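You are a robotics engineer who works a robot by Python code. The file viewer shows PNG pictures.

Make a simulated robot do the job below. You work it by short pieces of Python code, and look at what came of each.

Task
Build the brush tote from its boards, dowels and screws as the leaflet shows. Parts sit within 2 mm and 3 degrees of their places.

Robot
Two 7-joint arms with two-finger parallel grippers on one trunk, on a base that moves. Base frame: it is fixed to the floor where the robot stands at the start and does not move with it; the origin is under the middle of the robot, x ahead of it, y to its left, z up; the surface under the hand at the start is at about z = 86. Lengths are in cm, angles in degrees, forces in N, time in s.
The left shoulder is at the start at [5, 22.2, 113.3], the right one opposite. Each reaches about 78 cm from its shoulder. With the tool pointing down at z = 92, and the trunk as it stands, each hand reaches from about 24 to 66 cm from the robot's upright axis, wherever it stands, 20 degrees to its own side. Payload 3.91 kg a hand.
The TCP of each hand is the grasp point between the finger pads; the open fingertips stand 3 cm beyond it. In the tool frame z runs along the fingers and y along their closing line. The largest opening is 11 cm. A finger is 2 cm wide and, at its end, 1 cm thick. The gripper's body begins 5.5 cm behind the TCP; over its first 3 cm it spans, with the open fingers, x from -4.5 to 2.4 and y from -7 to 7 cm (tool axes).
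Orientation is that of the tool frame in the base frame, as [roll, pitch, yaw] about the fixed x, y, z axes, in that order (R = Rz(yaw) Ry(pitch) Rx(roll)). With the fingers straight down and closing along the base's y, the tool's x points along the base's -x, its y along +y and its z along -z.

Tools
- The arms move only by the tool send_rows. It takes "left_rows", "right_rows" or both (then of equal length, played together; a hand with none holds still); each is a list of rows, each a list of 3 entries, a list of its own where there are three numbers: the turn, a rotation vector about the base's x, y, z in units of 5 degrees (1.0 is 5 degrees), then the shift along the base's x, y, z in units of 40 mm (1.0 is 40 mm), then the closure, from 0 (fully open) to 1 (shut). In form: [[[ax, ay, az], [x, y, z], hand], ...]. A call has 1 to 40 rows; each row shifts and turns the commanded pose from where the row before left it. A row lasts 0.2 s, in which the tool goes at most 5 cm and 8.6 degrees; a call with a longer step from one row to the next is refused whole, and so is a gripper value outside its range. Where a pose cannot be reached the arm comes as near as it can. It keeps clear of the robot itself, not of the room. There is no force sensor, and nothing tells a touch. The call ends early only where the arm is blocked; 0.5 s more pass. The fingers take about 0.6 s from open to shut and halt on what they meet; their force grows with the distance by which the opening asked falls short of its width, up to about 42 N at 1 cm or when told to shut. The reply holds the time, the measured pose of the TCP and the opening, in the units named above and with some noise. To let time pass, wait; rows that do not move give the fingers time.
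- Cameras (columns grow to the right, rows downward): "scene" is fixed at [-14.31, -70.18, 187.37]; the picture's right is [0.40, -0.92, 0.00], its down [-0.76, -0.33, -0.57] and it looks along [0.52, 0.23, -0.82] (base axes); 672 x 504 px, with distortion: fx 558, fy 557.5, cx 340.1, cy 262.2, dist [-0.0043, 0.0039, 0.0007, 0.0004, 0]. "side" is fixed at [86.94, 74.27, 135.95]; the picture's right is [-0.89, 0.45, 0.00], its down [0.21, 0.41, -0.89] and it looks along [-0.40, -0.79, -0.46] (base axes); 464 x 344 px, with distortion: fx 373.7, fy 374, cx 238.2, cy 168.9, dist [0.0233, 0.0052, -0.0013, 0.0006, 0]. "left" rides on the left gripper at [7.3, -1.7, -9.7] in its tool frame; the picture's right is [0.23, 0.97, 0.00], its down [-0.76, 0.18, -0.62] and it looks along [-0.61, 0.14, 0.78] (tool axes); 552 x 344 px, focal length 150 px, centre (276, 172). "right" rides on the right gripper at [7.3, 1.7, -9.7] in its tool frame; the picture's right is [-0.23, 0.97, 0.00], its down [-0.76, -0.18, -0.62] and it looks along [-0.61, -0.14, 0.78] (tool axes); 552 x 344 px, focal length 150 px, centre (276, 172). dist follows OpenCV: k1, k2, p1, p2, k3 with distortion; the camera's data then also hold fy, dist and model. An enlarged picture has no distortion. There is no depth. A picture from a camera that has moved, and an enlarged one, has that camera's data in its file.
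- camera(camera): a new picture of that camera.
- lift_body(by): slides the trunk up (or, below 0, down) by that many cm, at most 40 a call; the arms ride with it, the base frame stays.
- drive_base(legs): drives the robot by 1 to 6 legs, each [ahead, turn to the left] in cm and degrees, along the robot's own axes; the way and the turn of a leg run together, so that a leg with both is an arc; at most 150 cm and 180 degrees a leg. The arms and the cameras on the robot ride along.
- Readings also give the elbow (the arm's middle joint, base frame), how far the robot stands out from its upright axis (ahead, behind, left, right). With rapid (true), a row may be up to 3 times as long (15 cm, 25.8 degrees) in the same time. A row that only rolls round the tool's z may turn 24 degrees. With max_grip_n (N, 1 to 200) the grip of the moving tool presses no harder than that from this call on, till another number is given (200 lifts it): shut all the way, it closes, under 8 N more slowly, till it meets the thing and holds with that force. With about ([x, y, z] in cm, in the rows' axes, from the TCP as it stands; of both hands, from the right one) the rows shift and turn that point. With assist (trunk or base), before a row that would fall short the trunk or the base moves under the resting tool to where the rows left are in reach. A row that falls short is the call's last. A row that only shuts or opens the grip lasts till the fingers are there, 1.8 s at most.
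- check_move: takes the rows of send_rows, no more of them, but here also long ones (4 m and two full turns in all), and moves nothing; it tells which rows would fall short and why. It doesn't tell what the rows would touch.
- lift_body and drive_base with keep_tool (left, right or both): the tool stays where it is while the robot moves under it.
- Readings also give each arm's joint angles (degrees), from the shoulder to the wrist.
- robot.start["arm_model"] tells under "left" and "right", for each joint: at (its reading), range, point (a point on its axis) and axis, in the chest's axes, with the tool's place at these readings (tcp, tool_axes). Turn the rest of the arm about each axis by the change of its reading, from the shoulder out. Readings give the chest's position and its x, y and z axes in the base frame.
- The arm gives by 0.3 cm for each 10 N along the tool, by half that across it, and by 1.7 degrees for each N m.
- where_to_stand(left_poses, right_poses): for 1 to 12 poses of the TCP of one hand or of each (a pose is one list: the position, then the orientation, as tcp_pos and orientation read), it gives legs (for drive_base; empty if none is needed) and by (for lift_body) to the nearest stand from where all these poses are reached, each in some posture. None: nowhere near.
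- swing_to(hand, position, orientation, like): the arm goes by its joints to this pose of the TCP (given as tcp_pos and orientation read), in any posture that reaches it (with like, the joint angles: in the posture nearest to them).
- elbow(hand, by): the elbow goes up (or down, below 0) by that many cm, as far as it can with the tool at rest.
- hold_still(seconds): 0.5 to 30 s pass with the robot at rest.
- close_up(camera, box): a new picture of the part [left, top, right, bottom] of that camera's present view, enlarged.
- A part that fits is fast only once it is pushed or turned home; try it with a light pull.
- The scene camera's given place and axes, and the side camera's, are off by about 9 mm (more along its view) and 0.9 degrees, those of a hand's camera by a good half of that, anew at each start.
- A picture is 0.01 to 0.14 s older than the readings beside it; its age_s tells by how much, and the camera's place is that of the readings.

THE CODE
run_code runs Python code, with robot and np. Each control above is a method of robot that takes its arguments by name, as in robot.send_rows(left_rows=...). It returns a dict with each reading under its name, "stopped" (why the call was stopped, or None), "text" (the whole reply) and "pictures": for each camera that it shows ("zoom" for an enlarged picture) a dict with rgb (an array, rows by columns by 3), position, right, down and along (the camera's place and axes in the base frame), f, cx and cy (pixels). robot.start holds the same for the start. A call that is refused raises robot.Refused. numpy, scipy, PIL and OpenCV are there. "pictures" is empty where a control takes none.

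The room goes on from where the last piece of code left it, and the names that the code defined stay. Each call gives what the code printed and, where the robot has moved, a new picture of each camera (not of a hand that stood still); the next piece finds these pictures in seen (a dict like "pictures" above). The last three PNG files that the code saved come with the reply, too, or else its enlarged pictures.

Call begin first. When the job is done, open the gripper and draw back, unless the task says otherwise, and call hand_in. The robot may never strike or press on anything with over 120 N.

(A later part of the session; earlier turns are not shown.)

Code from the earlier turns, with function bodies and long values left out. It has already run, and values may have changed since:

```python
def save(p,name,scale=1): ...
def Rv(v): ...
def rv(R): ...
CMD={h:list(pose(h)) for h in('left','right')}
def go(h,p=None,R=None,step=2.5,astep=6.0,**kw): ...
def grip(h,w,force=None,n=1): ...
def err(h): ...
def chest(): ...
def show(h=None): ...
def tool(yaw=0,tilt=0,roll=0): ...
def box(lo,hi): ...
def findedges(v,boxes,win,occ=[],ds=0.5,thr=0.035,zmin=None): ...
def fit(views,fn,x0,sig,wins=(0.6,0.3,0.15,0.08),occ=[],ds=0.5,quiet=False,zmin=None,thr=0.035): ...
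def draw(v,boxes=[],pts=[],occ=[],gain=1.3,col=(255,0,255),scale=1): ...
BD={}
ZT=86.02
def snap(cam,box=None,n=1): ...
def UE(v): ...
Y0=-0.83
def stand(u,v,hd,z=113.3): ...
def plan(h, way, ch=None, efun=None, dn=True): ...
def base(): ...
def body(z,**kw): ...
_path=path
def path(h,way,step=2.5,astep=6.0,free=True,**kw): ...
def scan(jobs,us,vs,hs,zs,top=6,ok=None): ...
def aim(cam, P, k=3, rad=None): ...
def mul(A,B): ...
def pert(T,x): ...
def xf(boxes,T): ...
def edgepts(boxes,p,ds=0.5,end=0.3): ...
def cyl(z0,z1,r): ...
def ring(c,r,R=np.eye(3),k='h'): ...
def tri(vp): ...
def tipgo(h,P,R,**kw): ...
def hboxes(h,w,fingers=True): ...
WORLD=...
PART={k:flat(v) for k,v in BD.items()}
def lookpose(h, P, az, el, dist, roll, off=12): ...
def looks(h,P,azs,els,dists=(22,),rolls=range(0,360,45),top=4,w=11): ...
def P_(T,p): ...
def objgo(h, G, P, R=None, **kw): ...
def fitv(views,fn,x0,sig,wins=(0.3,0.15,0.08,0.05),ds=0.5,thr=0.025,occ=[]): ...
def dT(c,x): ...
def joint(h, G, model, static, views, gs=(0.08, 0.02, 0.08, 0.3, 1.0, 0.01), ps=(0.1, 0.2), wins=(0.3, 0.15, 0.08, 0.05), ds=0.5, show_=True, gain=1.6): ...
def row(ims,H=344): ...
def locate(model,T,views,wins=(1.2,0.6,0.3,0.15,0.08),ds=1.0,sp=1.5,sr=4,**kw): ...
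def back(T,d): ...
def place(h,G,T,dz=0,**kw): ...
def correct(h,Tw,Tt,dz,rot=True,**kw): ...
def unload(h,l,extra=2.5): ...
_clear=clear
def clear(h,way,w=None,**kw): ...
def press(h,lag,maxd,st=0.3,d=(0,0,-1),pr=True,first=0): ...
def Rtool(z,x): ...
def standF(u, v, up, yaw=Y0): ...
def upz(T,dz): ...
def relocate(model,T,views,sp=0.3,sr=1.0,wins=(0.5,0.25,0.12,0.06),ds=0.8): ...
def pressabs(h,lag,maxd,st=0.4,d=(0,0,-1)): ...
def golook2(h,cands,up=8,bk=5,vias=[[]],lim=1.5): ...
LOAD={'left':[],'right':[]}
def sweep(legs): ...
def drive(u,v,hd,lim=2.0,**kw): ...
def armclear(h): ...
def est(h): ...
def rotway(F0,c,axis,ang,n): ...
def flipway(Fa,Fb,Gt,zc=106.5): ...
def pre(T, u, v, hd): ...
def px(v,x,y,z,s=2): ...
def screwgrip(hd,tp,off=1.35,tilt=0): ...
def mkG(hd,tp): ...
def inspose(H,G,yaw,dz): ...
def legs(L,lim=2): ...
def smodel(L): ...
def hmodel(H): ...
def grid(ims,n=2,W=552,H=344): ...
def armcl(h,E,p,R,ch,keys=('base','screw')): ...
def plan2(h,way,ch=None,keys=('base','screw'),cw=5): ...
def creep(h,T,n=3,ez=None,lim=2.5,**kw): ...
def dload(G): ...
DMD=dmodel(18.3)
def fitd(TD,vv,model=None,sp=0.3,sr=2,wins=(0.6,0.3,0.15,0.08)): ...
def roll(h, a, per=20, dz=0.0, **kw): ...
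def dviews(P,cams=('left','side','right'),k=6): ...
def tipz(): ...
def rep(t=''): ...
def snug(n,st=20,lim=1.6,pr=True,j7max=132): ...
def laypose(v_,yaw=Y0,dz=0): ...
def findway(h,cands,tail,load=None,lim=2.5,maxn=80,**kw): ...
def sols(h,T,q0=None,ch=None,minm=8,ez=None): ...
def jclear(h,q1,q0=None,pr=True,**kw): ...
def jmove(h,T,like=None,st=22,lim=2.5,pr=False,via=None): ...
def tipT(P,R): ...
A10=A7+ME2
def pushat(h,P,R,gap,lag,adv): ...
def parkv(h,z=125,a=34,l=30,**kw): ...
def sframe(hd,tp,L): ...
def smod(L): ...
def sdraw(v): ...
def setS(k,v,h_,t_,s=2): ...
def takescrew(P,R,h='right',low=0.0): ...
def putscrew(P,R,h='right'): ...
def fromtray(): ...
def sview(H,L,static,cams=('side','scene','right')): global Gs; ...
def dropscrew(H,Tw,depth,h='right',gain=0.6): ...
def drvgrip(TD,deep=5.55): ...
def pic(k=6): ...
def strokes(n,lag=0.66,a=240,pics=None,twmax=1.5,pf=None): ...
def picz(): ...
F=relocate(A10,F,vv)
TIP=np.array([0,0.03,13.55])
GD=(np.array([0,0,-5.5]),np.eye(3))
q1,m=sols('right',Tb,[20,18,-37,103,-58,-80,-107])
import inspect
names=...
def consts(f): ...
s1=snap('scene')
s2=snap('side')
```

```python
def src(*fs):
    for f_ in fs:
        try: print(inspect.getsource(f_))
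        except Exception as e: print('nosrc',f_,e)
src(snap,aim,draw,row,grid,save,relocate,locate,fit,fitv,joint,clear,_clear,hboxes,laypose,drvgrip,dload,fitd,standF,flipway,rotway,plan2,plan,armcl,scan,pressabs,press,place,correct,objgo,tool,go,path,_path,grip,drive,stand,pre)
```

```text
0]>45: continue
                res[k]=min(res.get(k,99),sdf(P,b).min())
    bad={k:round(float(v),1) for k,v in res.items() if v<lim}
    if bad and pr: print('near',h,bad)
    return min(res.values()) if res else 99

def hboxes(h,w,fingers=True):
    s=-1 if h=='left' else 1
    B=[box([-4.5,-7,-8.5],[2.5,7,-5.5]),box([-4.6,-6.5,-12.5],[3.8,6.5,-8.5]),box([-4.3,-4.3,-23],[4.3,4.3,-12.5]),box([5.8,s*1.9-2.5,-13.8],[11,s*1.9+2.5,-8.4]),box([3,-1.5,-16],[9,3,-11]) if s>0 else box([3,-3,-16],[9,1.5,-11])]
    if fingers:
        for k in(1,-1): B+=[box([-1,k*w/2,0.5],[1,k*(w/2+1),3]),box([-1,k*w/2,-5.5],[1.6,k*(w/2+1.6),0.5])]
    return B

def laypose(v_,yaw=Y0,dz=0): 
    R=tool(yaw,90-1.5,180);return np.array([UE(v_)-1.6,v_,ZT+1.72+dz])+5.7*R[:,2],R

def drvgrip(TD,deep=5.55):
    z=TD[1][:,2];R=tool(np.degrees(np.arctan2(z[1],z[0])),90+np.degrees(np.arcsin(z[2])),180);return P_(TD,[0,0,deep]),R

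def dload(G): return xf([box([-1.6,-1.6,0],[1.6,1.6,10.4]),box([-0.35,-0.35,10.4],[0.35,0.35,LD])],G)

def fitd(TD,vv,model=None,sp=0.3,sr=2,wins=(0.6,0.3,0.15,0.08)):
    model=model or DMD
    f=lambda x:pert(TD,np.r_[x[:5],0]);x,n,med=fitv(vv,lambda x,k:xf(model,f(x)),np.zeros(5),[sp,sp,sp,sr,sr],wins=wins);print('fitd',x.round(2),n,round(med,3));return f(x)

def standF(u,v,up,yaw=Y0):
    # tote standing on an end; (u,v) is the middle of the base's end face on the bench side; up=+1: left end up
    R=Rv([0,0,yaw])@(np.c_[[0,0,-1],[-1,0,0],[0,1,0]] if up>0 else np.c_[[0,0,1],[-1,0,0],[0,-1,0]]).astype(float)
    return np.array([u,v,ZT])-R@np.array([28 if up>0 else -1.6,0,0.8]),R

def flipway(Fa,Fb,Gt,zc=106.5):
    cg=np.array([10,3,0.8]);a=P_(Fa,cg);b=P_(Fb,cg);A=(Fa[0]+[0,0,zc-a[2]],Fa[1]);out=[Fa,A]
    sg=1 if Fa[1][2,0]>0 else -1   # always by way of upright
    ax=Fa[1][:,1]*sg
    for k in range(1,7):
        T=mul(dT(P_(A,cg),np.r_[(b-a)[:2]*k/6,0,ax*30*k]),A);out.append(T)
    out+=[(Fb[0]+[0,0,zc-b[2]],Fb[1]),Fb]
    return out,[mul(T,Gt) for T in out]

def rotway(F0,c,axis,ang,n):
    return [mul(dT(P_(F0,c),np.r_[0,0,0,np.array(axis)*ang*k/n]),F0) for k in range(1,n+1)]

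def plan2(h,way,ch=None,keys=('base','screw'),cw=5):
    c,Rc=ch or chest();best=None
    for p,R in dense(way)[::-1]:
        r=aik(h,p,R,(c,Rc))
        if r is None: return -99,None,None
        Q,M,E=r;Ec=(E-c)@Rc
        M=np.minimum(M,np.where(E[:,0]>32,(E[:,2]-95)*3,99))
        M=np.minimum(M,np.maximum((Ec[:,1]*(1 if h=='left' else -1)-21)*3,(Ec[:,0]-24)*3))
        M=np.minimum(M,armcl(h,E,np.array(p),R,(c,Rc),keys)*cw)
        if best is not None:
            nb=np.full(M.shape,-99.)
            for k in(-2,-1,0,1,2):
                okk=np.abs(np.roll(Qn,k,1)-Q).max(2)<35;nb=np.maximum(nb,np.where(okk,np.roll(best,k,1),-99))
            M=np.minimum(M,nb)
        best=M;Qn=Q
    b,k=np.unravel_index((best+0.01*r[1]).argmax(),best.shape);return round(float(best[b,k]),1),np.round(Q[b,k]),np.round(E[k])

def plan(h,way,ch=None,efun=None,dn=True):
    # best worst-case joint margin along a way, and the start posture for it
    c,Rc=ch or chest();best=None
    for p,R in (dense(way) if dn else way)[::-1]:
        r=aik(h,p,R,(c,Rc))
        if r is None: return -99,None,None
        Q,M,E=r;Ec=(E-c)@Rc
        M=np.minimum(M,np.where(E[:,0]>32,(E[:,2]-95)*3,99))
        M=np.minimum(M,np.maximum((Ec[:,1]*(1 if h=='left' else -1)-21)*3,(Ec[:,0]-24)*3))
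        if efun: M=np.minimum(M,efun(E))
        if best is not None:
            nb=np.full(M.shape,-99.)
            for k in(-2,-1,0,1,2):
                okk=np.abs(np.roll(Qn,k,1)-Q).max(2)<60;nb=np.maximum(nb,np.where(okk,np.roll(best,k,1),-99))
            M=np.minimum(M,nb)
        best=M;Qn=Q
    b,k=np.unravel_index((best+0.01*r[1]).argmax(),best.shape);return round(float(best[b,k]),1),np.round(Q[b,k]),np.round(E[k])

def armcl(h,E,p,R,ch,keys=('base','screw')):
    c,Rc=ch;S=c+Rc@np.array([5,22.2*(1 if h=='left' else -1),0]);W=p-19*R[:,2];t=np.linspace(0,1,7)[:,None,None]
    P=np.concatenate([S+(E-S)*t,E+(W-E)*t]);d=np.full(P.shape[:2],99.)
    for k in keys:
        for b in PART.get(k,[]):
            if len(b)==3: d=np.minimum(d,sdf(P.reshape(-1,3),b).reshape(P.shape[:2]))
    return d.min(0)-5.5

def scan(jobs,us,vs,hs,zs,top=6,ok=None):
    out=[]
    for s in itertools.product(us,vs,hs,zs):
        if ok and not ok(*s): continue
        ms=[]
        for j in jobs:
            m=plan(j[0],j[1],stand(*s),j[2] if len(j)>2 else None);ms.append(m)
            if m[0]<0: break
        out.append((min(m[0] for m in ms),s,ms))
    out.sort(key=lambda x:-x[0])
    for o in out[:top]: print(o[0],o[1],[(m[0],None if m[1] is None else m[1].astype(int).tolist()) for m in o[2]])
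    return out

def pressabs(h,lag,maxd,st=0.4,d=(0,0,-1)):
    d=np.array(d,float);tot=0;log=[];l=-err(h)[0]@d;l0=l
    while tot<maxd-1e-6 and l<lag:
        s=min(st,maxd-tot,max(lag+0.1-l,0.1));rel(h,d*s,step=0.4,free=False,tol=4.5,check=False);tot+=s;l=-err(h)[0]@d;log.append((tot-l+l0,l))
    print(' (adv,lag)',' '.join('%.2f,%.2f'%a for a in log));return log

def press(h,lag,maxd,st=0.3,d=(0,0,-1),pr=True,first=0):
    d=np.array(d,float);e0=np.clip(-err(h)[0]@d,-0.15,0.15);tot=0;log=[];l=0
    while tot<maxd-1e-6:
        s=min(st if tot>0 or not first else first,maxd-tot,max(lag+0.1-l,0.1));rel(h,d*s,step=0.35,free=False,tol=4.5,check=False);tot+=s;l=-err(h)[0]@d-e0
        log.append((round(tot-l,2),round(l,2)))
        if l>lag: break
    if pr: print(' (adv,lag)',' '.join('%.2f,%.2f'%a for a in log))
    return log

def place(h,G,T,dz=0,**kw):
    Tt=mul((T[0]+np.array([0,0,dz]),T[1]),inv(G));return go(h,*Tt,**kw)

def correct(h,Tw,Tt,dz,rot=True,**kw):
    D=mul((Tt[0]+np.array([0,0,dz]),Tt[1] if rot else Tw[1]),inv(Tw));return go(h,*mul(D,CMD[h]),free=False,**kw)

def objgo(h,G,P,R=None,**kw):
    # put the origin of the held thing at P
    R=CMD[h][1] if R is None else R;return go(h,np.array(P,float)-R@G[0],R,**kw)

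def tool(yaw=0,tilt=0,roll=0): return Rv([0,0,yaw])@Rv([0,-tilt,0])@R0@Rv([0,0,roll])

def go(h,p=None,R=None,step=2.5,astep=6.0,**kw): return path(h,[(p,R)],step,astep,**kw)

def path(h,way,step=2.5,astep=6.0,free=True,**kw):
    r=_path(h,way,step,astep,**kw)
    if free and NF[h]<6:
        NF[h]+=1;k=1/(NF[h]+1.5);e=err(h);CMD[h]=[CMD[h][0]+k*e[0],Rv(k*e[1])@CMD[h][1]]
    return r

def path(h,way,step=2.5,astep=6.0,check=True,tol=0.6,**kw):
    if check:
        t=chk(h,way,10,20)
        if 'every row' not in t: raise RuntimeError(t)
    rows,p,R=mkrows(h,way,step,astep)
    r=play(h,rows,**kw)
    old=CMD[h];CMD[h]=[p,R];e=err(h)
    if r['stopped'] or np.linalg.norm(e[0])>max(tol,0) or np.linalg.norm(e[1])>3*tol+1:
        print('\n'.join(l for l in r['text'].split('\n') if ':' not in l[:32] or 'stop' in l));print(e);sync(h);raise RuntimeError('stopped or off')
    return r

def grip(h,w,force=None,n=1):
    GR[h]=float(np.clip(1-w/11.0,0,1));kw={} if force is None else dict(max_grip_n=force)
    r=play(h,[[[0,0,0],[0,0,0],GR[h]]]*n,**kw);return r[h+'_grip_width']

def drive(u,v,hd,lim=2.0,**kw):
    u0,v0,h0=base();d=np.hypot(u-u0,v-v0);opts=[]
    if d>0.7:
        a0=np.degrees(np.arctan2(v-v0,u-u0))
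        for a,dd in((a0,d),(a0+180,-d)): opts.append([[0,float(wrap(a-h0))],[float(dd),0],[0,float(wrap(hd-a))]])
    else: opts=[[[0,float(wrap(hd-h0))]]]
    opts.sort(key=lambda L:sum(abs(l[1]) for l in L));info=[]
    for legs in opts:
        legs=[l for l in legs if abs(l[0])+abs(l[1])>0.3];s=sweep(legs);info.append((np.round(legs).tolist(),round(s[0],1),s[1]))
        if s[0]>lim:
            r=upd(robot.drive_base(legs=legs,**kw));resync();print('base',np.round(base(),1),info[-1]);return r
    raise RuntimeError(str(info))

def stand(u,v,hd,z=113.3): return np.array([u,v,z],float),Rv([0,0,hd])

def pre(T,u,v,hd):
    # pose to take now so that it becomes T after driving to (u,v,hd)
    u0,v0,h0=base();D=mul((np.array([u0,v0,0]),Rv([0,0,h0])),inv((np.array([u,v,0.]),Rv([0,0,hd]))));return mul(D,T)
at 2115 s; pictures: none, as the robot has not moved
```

```python
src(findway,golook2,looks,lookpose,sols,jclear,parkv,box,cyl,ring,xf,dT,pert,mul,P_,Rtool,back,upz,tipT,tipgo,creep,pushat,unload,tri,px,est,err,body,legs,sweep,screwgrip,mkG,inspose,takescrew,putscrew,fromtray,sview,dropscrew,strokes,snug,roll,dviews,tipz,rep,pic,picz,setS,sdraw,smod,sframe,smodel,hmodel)
save(s1.rgb if hasattr(s1,'rgb') else s1['rgb'],'a.png'); save(s2.rgb,'b.png')
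```

```text
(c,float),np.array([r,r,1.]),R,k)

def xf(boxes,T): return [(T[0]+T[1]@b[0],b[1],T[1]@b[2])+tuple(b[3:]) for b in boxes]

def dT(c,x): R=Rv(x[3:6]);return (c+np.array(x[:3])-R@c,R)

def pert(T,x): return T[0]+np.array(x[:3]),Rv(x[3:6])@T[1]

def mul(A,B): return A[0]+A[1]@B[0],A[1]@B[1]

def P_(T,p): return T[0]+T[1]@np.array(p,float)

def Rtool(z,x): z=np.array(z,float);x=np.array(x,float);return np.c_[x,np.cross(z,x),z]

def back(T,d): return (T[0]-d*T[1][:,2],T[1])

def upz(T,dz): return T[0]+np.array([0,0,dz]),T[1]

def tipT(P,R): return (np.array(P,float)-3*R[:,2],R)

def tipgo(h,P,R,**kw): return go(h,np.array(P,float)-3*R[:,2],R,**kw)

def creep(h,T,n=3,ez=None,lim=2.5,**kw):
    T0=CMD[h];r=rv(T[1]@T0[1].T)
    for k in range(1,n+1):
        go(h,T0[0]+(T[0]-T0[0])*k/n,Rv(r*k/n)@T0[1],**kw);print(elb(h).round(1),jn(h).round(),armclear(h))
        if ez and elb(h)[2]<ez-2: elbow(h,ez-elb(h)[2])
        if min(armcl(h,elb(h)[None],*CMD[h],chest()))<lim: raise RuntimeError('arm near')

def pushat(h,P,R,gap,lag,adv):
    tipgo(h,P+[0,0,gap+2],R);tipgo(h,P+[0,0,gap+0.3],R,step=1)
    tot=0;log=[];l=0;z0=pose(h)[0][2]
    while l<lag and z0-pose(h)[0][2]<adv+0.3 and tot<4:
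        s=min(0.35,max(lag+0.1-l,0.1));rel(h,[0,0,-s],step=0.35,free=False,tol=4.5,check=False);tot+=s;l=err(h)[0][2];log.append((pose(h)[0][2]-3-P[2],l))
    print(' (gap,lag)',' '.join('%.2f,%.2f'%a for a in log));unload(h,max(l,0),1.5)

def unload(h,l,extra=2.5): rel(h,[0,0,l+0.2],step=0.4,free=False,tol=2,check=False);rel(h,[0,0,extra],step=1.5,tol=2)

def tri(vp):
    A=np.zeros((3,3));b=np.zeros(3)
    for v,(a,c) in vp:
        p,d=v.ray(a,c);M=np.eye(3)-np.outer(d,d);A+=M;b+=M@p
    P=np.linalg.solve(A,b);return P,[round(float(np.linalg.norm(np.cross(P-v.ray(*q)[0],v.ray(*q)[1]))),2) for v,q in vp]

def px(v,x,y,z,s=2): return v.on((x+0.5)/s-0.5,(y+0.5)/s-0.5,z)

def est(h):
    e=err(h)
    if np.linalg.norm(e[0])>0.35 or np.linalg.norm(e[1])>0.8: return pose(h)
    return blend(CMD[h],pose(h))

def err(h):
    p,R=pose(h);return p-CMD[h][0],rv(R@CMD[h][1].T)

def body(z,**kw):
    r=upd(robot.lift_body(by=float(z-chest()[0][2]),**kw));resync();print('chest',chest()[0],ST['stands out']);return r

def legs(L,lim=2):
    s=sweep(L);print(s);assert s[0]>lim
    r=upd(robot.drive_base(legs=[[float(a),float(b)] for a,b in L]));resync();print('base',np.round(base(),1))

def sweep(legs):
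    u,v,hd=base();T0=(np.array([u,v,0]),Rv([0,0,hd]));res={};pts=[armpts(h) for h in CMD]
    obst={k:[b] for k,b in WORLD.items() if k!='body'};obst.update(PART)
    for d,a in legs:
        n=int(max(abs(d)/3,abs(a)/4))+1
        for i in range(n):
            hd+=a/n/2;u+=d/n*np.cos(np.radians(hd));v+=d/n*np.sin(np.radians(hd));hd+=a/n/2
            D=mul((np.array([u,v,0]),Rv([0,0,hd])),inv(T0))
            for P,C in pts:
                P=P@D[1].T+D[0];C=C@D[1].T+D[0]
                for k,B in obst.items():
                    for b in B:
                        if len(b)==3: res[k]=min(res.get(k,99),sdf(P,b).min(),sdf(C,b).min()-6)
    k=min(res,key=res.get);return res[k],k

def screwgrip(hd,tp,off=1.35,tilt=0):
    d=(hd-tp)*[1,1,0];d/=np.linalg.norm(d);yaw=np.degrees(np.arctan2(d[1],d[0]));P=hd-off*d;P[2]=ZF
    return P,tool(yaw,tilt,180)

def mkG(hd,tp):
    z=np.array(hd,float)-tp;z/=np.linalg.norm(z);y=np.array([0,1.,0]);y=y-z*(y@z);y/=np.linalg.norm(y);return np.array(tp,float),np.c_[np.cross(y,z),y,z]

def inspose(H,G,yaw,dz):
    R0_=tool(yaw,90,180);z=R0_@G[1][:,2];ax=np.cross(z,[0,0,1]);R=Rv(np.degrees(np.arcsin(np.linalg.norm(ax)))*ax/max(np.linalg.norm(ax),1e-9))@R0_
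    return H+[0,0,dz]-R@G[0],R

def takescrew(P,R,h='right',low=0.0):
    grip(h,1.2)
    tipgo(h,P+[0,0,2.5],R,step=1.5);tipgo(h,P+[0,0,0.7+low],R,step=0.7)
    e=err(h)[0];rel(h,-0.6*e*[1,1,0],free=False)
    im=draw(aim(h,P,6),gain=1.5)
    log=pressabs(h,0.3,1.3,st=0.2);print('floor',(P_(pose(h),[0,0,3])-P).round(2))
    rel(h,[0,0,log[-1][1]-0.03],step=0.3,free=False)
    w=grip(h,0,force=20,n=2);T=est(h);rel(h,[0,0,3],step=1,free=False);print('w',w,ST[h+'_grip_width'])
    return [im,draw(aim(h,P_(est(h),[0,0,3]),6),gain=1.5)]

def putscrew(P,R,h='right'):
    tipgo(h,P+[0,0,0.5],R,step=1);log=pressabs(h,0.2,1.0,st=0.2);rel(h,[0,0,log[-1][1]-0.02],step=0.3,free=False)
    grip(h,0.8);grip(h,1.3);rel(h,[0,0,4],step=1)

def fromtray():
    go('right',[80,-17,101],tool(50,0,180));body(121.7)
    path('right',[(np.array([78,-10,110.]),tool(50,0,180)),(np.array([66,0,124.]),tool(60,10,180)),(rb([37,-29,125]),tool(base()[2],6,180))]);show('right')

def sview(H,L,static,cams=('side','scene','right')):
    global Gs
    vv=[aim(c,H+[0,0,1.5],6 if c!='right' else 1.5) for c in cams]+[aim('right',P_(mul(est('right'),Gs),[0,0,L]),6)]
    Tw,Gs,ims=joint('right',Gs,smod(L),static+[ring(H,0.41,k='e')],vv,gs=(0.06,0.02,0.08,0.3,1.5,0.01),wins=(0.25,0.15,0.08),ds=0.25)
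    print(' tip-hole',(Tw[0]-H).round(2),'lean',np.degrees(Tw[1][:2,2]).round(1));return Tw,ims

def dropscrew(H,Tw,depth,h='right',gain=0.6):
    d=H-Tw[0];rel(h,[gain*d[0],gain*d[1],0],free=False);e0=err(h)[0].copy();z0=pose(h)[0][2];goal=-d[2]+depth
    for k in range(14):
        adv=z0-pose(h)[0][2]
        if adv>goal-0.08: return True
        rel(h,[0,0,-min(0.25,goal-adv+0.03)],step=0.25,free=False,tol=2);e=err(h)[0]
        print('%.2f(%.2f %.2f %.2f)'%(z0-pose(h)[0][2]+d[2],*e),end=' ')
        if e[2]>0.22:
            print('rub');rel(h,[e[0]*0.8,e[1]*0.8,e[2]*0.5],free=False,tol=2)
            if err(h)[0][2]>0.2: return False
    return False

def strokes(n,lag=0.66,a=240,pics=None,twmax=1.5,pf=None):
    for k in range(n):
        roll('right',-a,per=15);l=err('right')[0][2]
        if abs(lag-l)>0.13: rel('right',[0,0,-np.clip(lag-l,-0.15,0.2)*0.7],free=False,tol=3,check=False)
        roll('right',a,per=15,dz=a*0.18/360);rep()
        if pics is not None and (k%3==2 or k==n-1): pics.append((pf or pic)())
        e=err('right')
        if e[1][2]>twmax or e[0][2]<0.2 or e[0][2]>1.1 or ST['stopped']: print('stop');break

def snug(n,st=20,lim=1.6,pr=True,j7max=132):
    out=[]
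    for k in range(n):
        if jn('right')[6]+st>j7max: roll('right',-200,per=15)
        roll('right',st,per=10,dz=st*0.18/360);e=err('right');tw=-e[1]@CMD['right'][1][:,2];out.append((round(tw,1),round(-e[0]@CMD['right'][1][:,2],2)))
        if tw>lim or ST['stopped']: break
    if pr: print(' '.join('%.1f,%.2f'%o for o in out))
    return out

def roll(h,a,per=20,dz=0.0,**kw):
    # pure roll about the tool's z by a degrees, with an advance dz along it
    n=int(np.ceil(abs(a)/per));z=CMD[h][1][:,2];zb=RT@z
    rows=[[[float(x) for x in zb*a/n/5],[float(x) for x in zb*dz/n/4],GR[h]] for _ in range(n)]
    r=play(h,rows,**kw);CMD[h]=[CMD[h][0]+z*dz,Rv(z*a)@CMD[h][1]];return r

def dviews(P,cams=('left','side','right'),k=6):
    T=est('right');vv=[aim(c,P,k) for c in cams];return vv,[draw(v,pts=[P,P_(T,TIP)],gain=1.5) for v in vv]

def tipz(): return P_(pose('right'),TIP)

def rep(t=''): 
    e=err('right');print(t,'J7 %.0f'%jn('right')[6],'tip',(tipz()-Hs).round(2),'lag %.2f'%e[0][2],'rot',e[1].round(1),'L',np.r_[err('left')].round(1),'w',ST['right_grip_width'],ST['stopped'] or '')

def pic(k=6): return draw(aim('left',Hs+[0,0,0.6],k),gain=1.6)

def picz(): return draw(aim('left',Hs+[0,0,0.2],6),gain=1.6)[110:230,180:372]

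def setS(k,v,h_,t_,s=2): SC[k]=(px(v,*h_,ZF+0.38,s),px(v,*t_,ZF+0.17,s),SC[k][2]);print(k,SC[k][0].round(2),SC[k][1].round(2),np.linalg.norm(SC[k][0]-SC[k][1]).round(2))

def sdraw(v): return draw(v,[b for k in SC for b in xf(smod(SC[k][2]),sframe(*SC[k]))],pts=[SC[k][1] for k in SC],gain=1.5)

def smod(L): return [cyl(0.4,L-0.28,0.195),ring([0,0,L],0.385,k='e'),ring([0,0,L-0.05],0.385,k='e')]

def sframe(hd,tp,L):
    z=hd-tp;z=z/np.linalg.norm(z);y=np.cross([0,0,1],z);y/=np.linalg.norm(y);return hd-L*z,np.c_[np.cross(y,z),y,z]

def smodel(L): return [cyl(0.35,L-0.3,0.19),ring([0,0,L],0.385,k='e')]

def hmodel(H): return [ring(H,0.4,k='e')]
at 2115 s; pictures: a.png, b.png
```

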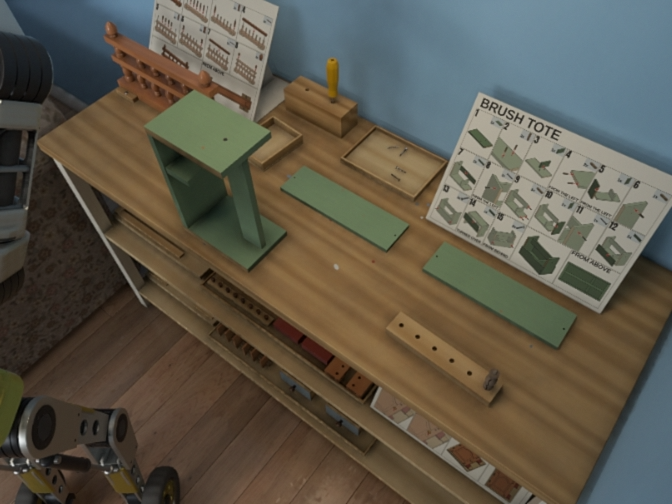

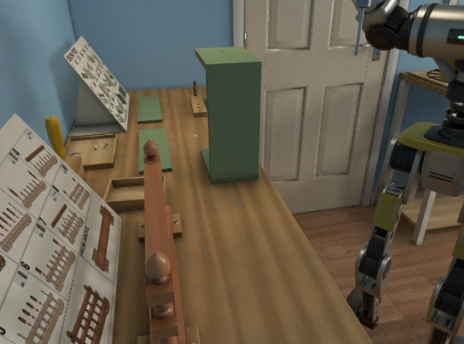

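```python
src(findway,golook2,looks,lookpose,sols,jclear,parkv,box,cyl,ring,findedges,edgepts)
v=snap('scene',[425,190,537,274]); save(v.rgb,'a.png',1.5)
v=snap('scene',[510,205,632,300]); save(v.rgb,'b.png',1.5)
```

```text
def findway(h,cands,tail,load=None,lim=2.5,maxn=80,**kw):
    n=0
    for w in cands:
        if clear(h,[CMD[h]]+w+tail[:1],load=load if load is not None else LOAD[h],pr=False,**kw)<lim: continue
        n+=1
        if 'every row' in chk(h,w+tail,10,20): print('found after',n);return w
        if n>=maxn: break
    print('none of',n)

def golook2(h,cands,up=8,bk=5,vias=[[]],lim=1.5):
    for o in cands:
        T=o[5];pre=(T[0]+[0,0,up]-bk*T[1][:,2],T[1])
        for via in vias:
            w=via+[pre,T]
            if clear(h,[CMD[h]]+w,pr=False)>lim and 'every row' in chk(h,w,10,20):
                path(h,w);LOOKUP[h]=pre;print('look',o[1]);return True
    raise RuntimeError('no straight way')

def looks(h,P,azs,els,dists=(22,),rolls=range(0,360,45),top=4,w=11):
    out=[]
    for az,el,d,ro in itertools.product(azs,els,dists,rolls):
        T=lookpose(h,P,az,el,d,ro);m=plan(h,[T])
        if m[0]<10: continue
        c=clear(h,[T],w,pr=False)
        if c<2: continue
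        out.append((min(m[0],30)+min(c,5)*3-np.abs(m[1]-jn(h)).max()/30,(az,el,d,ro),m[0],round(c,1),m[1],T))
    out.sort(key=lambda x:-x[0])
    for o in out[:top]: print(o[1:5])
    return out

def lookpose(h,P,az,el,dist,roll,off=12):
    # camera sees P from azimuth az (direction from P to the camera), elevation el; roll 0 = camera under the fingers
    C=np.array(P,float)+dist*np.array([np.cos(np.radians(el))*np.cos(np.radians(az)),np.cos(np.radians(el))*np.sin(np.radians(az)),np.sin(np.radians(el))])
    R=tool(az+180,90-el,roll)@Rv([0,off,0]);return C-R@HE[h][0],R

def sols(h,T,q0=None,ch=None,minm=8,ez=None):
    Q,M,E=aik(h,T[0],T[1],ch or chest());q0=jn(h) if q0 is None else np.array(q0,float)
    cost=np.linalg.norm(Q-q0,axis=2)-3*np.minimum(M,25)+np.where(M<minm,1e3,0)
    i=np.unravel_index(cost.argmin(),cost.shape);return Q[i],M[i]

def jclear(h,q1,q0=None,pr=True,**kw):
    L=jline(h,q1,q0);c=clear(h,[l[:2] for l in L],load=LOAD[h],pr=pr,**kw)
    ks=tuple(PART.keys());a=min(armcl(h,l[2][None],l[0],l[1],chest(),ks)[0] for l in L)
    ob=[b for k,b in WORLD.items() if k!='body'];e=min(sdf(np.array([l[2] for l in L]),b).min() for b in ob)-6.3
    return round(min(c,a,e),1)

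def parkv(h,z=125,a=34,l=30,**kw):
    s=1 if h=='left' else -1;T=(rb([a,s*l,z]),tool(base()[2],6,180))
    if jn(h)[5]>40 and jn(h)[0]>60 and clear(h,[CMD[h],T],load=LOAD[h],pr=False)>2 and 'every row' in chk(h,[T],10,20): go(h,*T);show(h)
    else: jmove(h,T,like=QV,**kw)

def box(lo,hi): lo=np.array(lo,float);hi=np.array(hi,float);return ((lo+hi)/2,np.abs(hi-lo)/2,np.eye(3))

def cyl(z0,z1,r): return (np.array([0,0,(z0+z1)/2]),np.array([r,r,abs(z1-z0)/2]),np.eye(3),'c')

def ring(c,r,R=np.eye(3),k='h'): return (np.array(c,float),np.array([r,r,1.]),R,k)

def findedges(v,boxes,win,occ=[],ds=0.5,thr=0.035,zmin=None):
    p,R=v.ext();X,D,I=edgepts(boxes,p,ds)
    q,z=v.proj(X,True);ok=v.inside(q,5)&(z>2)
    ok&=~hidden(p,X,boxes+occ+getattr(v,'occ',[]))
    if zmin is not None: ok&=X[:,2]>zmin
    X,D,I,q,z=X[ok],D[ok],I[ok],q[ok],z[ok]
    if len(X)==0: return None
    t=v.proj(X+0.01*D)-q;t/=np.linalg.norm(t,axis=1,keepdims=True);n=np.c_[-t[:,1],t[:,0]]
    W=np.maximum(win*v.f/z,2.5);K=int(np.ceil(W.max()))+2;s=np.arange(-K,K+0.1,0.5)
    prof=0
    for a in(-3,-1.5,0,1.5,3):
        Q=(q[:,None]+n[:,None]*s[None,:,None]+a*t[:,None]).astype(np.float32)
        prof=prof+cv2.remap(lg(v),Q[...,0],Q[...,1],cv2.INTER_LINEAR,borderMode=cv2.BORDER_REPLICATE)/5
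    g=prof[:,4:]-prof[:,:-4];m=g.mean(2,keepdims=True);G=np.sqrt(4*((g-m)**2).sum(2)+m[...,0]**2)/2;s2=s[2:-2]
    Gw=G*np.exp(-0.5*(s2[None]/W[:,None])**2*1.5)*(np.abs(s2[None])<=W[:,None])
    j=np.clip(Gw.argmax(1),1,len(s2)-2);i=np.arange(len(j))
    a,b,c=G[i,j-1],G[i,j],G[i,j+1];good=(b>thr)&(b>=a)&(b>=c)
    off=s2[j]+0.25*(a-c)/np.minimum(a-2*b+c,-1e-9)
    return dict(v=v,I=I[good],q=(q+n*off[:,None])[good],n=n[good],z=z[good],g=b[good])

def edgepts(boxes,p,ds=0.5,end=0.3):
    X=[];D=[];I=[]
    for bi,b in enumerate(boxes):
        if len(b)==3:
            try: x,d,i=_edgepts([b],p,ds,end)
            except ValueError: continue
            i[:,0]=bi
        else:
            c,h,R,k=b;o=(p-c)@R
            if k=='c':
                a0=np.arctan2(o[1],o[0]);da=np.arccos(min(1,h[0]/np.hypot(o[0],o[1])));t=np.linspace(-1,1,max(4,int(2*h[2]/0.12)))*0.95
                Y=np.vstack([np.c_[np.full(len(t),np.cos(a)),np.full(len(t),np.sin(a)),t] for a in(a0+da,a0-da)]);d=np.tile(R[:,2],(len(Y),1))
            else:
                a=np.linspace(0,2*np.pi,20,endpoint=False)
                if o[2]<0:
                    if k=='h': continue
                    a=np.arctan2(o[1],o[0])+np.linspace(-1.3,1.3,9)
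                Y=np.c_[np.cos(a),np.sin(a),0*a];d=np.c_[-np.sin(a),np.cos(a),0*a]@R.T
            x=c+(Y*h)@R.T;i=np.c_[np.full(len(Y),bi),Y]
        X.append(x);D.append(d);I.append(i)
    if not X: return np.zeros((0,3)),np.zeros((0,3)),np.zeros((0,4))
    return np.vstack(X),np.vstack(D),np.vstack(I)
at 2115 s; pictures: a.png, t.png, b.png
```

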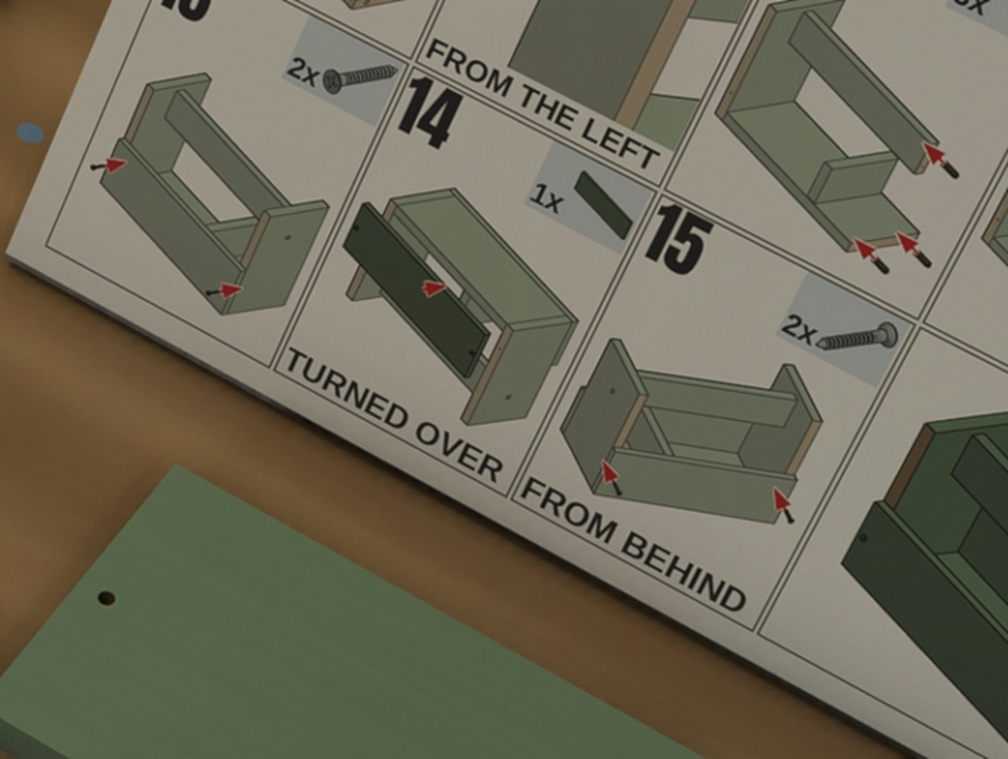

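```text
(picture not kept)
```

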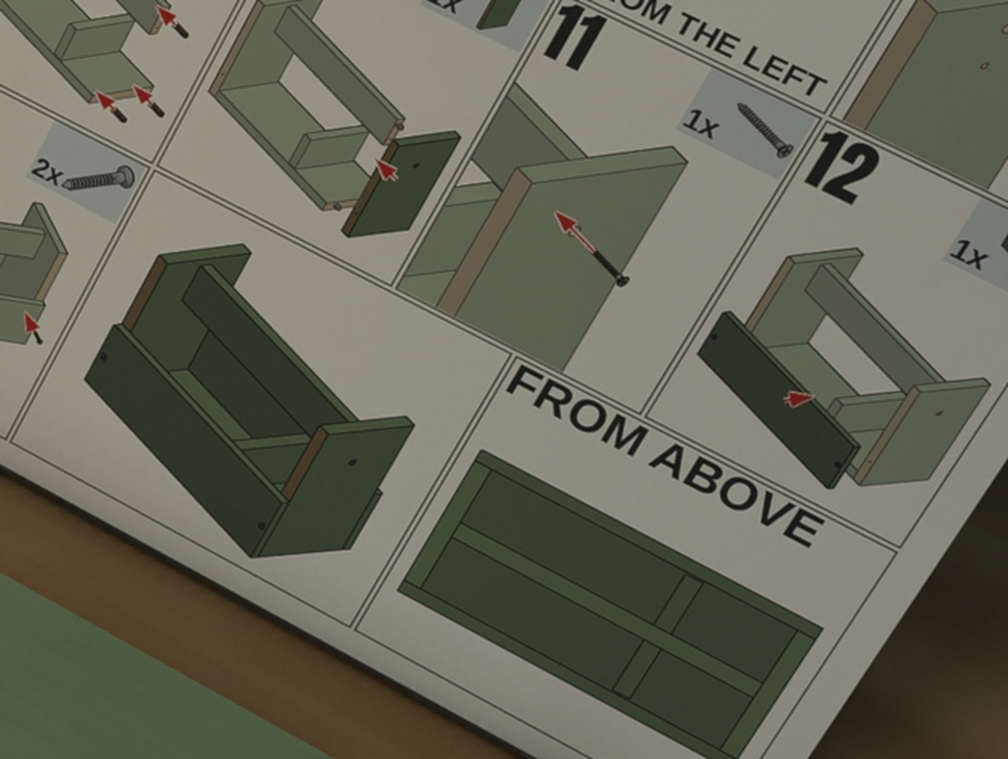

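```python
Tb=laypose(24,dz=14); print(q1.round())
jmove('right',Tb,like=q1)
print(clear('right',[CMD['right'],laypose(24,dz=3)],load=LOAD['right']))
go('right',*laypose(24,dz=3)); show('right'); print(armclear('right'))
T=est('right'); Pt=P_(T,TIP); print(Pt, P_(T,[0,0,-5.5]))
vv=[aim(c,(Pt+T[0])/2,3) for c in ('side','scene')]+[snap('right')]
save(grid([draw(v,LOAD['right'] and xf(LOAD['right'],T),pts=[Pt]) for v in vv]),'a.png')
```

```text
[  20.   18.  -38.  103.  -58.  -80. -108.]
to [  20.   18.  -38.  103.  -58.  -80. -108.] margin 35 clear 4.9
right [ 43.07  23.96 101.56] err [-0.09  0.03 -0.02] [-0.1  0.1 -0. ] w 2.65 q [  26   24  -47  104  -52  -88 -103]
1.5391360232987046
right [43.17 24.02 90.52] err [-0.04  0.08 -0.05] [-0.1 -0.1  0.1] w 2.65 q [ 22  21 -52  85 -60 -81 -84]
(np.float64(10.3), 'table')
[56.731 23.799 90.218] [37.688 24.071 90.664]
at 2132 s; pictures: scene, right, side, t.png, a.png
```

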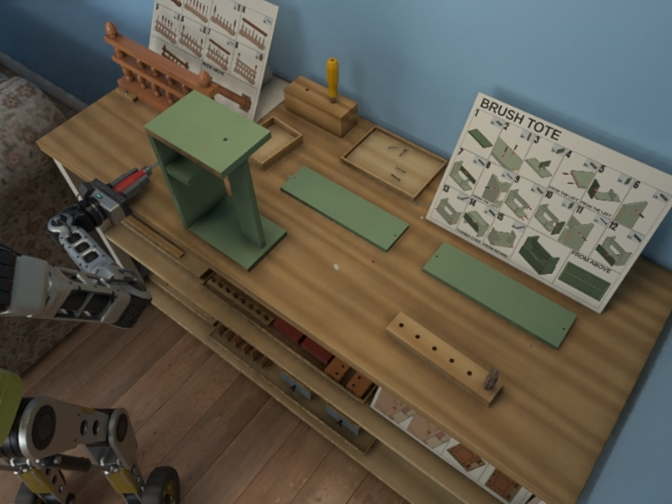

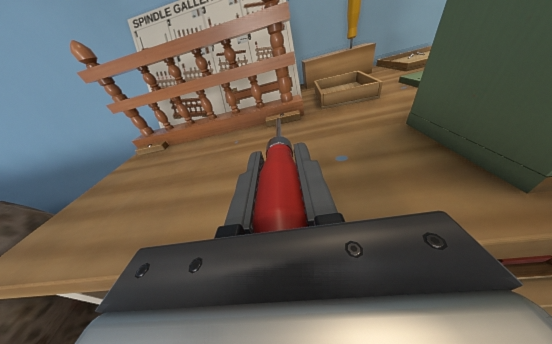

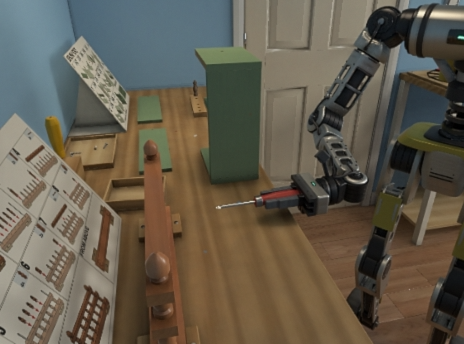

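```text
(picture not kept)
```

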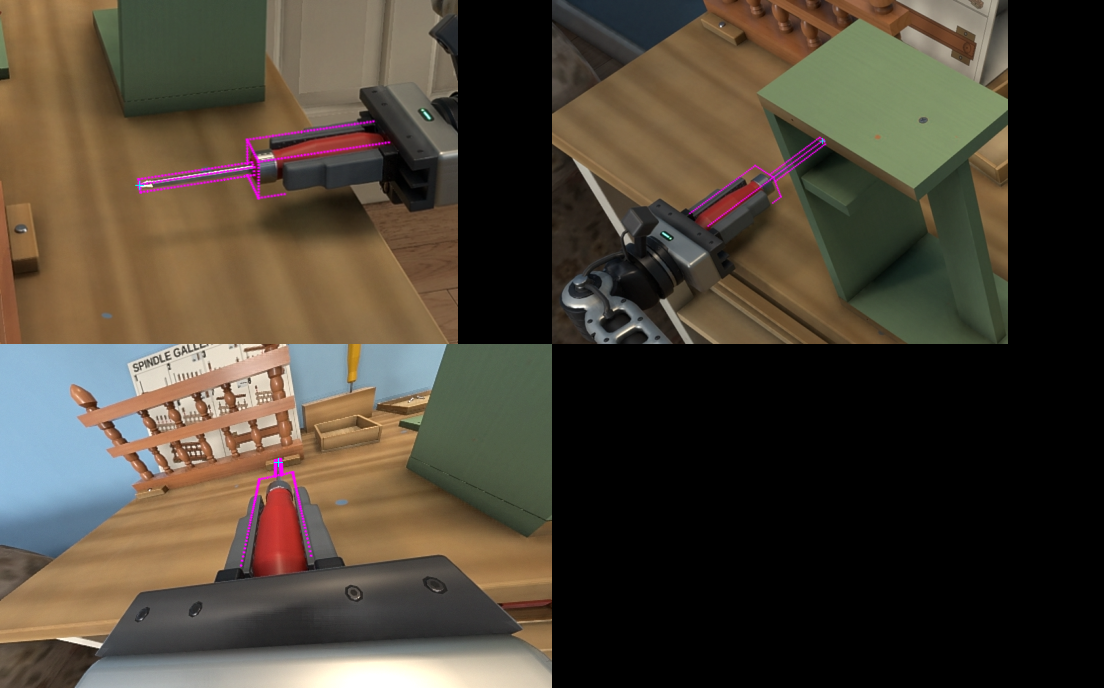

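```python
go('right',*laypose(24,dz=0.4),step=1); show('right')
log=pressabs('right',0.13,0.9,st=0.15); show('right')
TDL0=mul(est('right'),GD)
for w in (2.9,3.4,4.2,5.2): print(grip('right',w,n=2))
LOAD['right']=[]
robot.hold_still(seconds=0.6)
vv=[aim('side',P_(TDL0,[0,0,9]),4),snap('right')]
save(row([draw(v) for v in vv]),'a.png')
```

```text
right [43.16 23.99 88.04] err [-0.06  0.06  0.04] [-0.1 -0.  -0.1] w 2.65 q [ 22  20 -53  79 -60 -81 -79]
 (adv,lag) 0.14,0.05 0.32,0.02 0.44,0.05 0.47,0.17
right [43.22 23.71 87.57] err [ 0.01 -0.23  0.17] [-0.1 -0.  -0.1] w 2.65 q [ 22  20 -54  78 -61 -80 -78]
2.99
3.37
4.16
5.18
at 2138 s; pictures: scene, right, side, t.png, a.png
```

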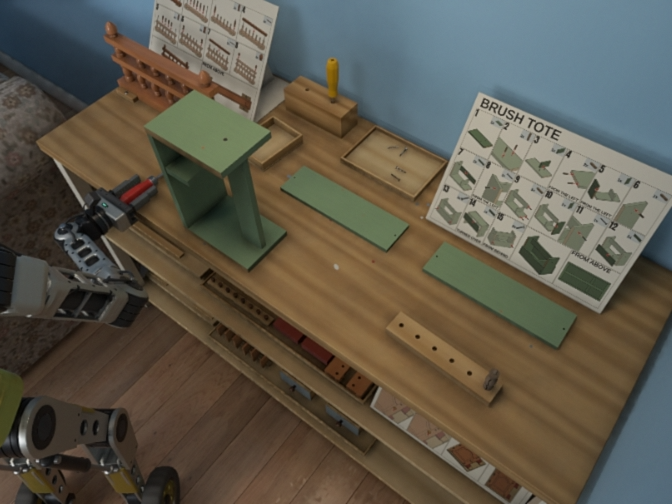

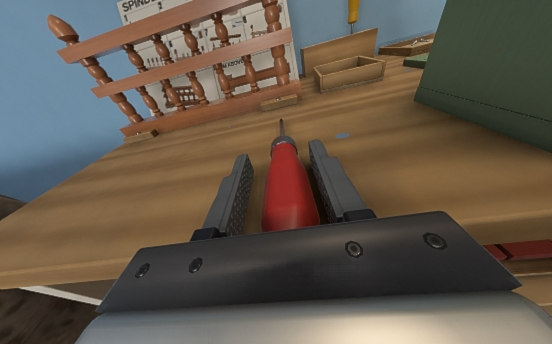

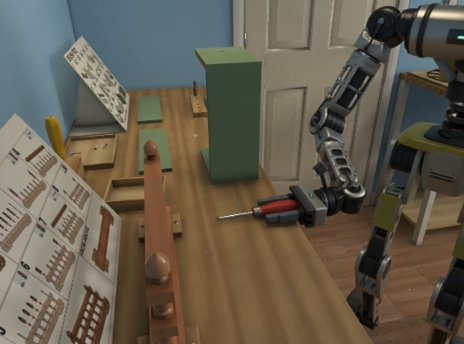

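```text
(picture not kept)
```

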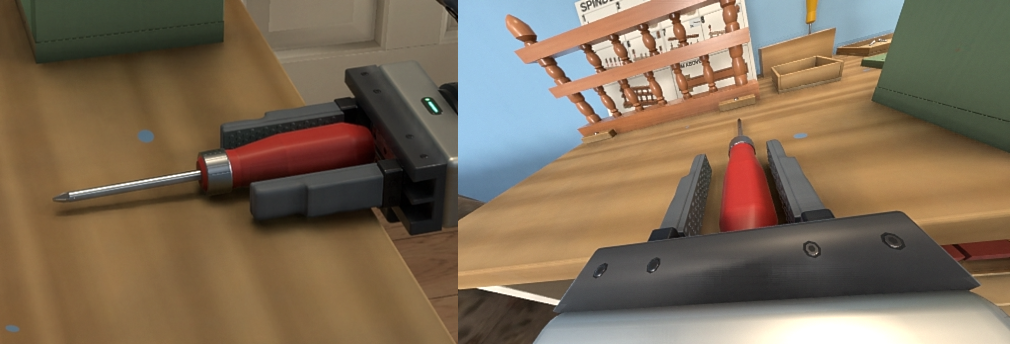

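```python
T=CMD['right']
go('right',*upz(back(T,1.5),0.2),step=0.8); go('right',*upz(back(T,4),6),step=1.5)
vv=[aim('side',P_(TDL0,[0,0,9]),4),snap('right'),aim('right',P_(TDL0,[0,0,9]),2)]
go('right',[36,24,104]); show('right')
vv+=[aim('side',P_(TDL0,[0,0,9]),4),aim('right',P_(TDL0,[0,0,9]),2.5)]
TDL=fitd((TDL0[0]+[0,-0.6,-0.15],TDL0[1]),vv); PART['drv']=dload(TDL)
print(TDL[0],TDL[1][:,2])
save(grid([draw(v,xf(DMD,TDL)) for v in vv[1:]]),'a.png')
```

```text
right [ 35.99  24.03 104.12] err [-0.01  0.03  0.1 ] [-0.1 -0.   0. ] w 5.18 q [  23   21  -52  114  -58  -97 -110]
fitd [-0.    0.28 -0.04 -1.32 -1.84] 509 0.023
[37.721 23.535 87.469] [ 1.    -0.016  0.006]
at 2142 s; pictures: scene, right, side, t.png, a.png
```

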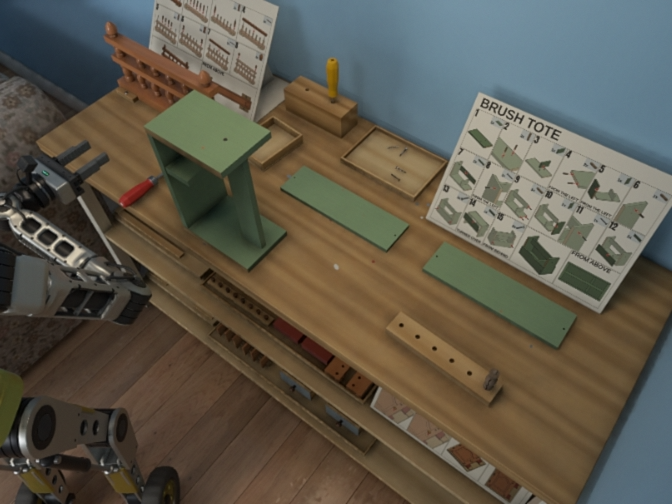

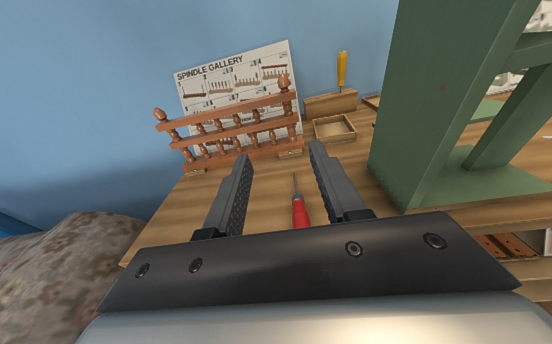

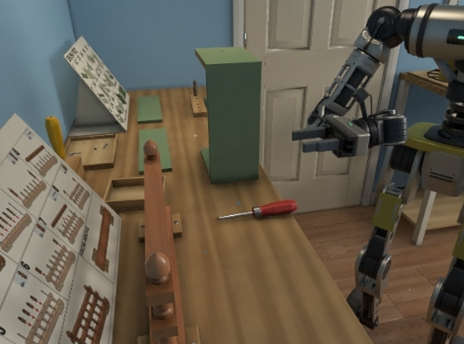

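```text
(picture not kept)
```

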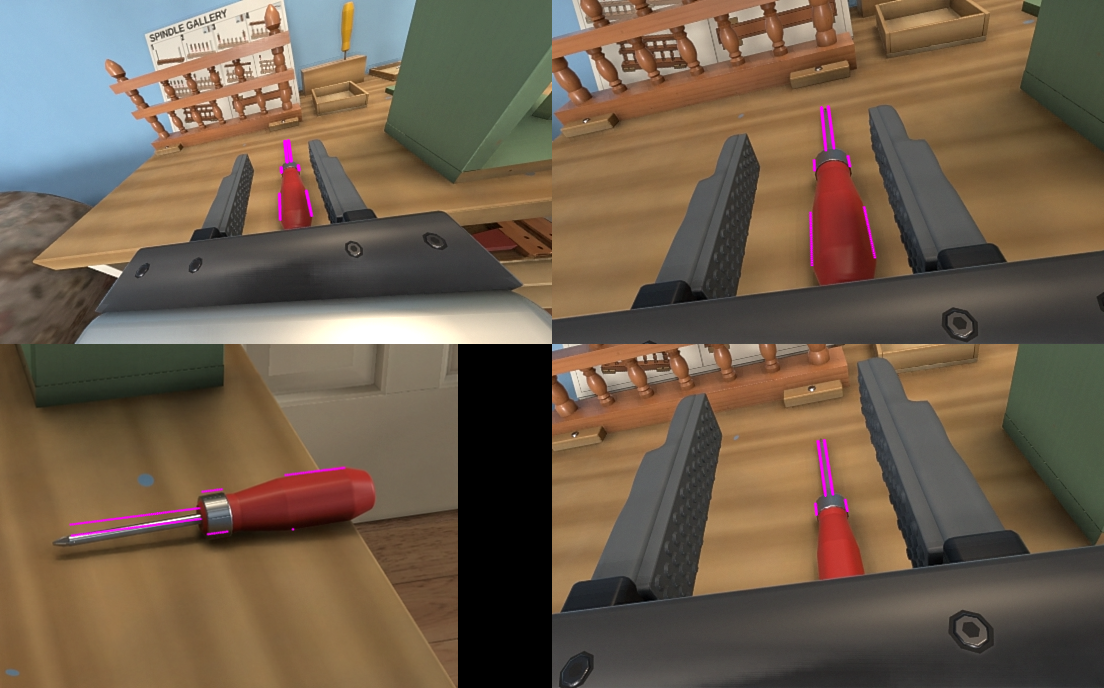

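```python
TDL=fitd((TDL[0],Rv([0,2.0,0])@TDL[1]),vv,wins=(0.2,0.12,0.08)); PART['drv']=dload(TDL); print(TDL[0],TDL[1][:,2])
for b in A10: print(np.round(b[0]-b[1],2),np.round(b[0]+b[1],2),b[3:] )
print(F[0],F[1].round(4))
vol=np.array([8*np.prod(b[1]) for b in A10 if len(b)==3]);cg=sum(b[0]*8*np.prod(b[1]) for b in A10 if len(b)==3)/vol.sum();print(vol.sum(),cg)
for k,b in WORLD.items(): print(k,np.round(b[0],1),np.round(b[1],1),np.round(rv(b[2])))
print(BD); print(PART['side1'],PART['side2'])
```

```text
fitd [0.01 0.01 0.16 1.63 0.94] 588 0.015
[37.73  23.548 87.627] [ 0.999 -0.015 -0.045]
[ 0.  -6.5  0. ] [28.   6.5  1.6] ()
[18.02 -6.3   1.6 ] [19.62  6.3   8.  ] ()
[-1.6 -6.5  0. ] [ 0.   6.5 20. ] ()
[ 0.  -0.8 13.5] [28.   0.8 19. ] ()
[28.  -6.5  0. ] [29.6  6.5 20. ] ()
[48.353  6.637 87.645] [[ 0.001 -1.    -0.015]
 [ 0.003  0.015 -1.   ]
 [ 1.     0.001  0.003]]
1789.8240000000005 [14.347  0.     7.492]
table [ 67.2 -16.   84.4] [28.6 74.   1.6] [ 0.  0. -1.]
under [ 67.8 -16.   41.5] [28.  73.  41.5] [ 0.  0. -1.]
wall [108.   -1.6 125. ] [ 12. 150. 125.] [ 0.  0. -1.]
rwall [   8.4 -110.6  125. ] [110.   19.5 125. ] [ 0.  0. -1.]
rack [70.3 37.7 97. ] [ 4.2 20.2 11. ] [ 0.  0. -1.]
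cleat [69.8 22.5 87. ] [6.5 4.5 1. ] [ 0.  0. -1.]
leaf2 [ 84.6  37.6 100.5] [15.2 21.2  0.3] [  0. -59.   0.]
leaf [ 85.4 -58.   89. ] [ 9.8 21.2  3. ] [ 0.  0. -1.]
leafb [ 86.7 -58.   93. ] [ 8.5 21.2  7. ] [ 0.  0. -1.]
leafc [ 88.7 -58.  101. ] [ 6.5 21.2 15. ] [ 0.  0. -1.]
block [91.1  4.2 89.8] [4.  9.5 3.8] [ 0.  0. -1.]
sbox [73.8  8.4 88. ] [7.4 5.5 2. ] [ 0.  0. -1.]
bar [ 48.7 -57.5  87.1] [ 3.5 12.2  1. ] [ 0.  0. -1.]
spindle [ 48.1 -67.6  91. ] [1.6 1.6 5. ] [ 0.  0. -1.]
yel [90.8  0.5 99.3] [1.6 1.6 6.3] [0. 0. 0.]
sofa [ 2.5 97.  42. ] [42.5 43.  42. ] [0. 0. 0.]
tray [ 87.5 -21.3  87.1] [ 7.8 11.5  1.1] [ 0.  0. -1.]
body [-13.   11.8 100.2] [14.5 17.  33.5] [ 0.  0. 36.]
leaf2b [91.  37.4 95. ] [ 5.  20.6  9. ] [0. 0. 0.]
leaf2c [86.5 37.2 87.5] [ 9.5 20.8  1.5] [0. 0. 0.]
{'base': array([46.555, 33.415, -0.523, 12.998, 28.   ,  1.597]), 'endA': array([48.44 , -3.173, -0.891, 13.008, 20.002,  1.6  ]), 'endB': array([ 49.269, -32.076,  -0.875,  13.038,  20.055,   1.576]), 'side1': array([ 68.45 , -18.981,  -0.88 ,   9.04 ,  31.272,   1.16 ]), 'side2': array([ 68.477, -59.181,  -0.837,   9.05 ,  31.301,   1.166]), 'div': array([ 57.59 , -61.717,  -0.537,   6.389,  12.631,   1.522]), 'rail': array([ 58.972, -82.505,  -0.947,  27.984,   5.608,   1.512])}
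[(array([ 68.45 , -18.981,  86.6  ]), array([ 4.52 , 15.636,  0.58 ]), array([[ 1.   ,  0.015,  0.   ],
       [-0.015,  1.   , -0.   ],
       [-0.   ,  0.   ,  1.   ]]))] [(array([ 68.477, -59.181,  86.603]), array([ 4.525, 15.65 ,  0.583]), array([[ 1.   ,  0.015,  0.   ],
       [-0.015,  1.   , -0.   ],
       [-0.   ,  0.   ,  1.   ]]))]
at 2142 s; pictures: none, as the robot has not moved
```

```python
F0=(np.array([48.353,6.637,87.62]),standF(0,0,-1,-0.86)[1])
def railG(s,Z=16.6): return (np.array([14.35,0,Z]),Rtool([0,0,-1],[s,0,0]))
def lieF(v0,ysg,gap=0.5,dz=0):
    # lying, top toward the robot; ysg=-1: -Y up
    R=Rv([0,0,Y0])@(np.c_[[0,1,0],[0,0,-1],[-1,0,0]] if ysg<0 else np.c_[[0,-1,0],[0,0,1],[-1,0,0]]).astype(float)
    return np.array([UE(v0)+gap,v0,ZT+6.5+dz])-R@np.array([14,0,20.]),R
def rotabout(F,c,ax,a): return mul(dT(P_(F,c),np.r_[0,0,0,F[1]@np.array(ax,float)*a]),F)
FL=lieF(-14,-1); print(np.linalg.det(FL[1]))
piv=[rotabout(F0,[-1.6,0,0],[0,1,0],a) for a in range(0,61,10)]
print(piv[-1][1][:,0])
lay=[rotabout(FL,[14,6.5,0],[1,0,0],a) for a in range(0,56,11)][::-1]
print(lay[0][1][:,2])
Fup=rotabout(FL,[14,6.5,0],[1,0,0],90); Fup=(Fup[0]+[-13,0,3],Fup[1])
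way=piv+[upz(piv[-1],3),Fup,upz(lay[0],3)]+lay
for s in (1,-1):
    W=[mul(T,railG(s)) for T in way]
    if s==1:
        for T in W: print(T[0].round(1),T[1][:,2].round(2))
    W=[back(W[0],8)]+W+[back(W[-1],7)]
    print(s); r=scan([('right',W)],(-14,-7,0),(-25,-15,-5,5,14),(0,20,40,60),(105,113,121),top=5)
```

```text
0.9999999999999999
[0.013 0.866 0.5  ]
[-0.574  0.008  0.819]
[ 48.1 -10.  102. ] [0.02 1.   0.  ]
[ 48.1  -6.9 104.6] [ 0.01  0.98 -0.17]
[ 48.2  -3.5 106.7] [ 0.01  0.94 -0.34]
[ 48.3   0.2 108.1] [ 0.01  0.87 -0.5 ]
[ 48.3   4.2 108.9] [ 0.01  0.77 -0.64]
[ 48.4   8.2 109. ] [ 0.01  0.64 -0.77]
[ 48.4  12.1 108.4] [ 0.01  0.5  -0.87]
[ 48.4  12.1 111.4] [ 0.01  0.5  -0.87]
[ 52.6 -14.  105.6] [ 0. -0. -1.]
[ 54.9 -13.9 106.3] [ 0.57 -0.01 -0.82]
[ 54.9 -13.9 103.3] [ 0.57 -0.01 -0.82]
[ 51.7 -13.8 102.2] [ 0.72 -0.01 -0.69]
[ 48.7 -13.8 100.5] [ 0.84 -0.01 -0.54]
[ 46.1 -13.8  98.3] [ 0.93 -0.01 -0.37]
[ 44.  -13.7  95.6] [ 0.98 -0.01 -0.19]
[ 42.5 -13.7  92.5] [ 1.   -0.01  0.  ]
1
14.3 (-14, -15, 40, 113) [(14.3, [6, 45, 29, 86, 121, -75, 112])]
12.8 (-7, 5, 0, 113) [(12.8, [55, 37, -32, 51, 137, -92, 96])]
11.8 (-14, 5, 20, 113) [(11.8, [44, 56, -19, 46, 142, -95, 93])]
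11.6 (0, -5, 0, 113) [(11.6, [34, 31, -16, 87, 122, -77, 113])]
10.9 (-7, -15, 20, 113) [(10.9, [25, 37, -3, 91, 118, -68, 115])]
-1
28.8 (-14, -5, 20, 121) [(28.8, [37, 43, -16, 52, 134, -85, -92])]
24.0 (-14, -15, 40, 121) [(24.0, [2, 43, 23, 77, 126, -75, -82])]
20.0 (-7, -15, 20, 121) [(20.0, [20, 33, -4, 83, 119, -70, -78])]
19.6 (-7, 5, 0, 121) [(19.6, [54, 33, -39, 37, 139, -95, -98])]
17.9 (-14, -25, 60, 121) [(17.9, [-14, 32, 50, 89, 118, -72, -76])]
at 2142 s; pictures: none, as the robot has not moved
```

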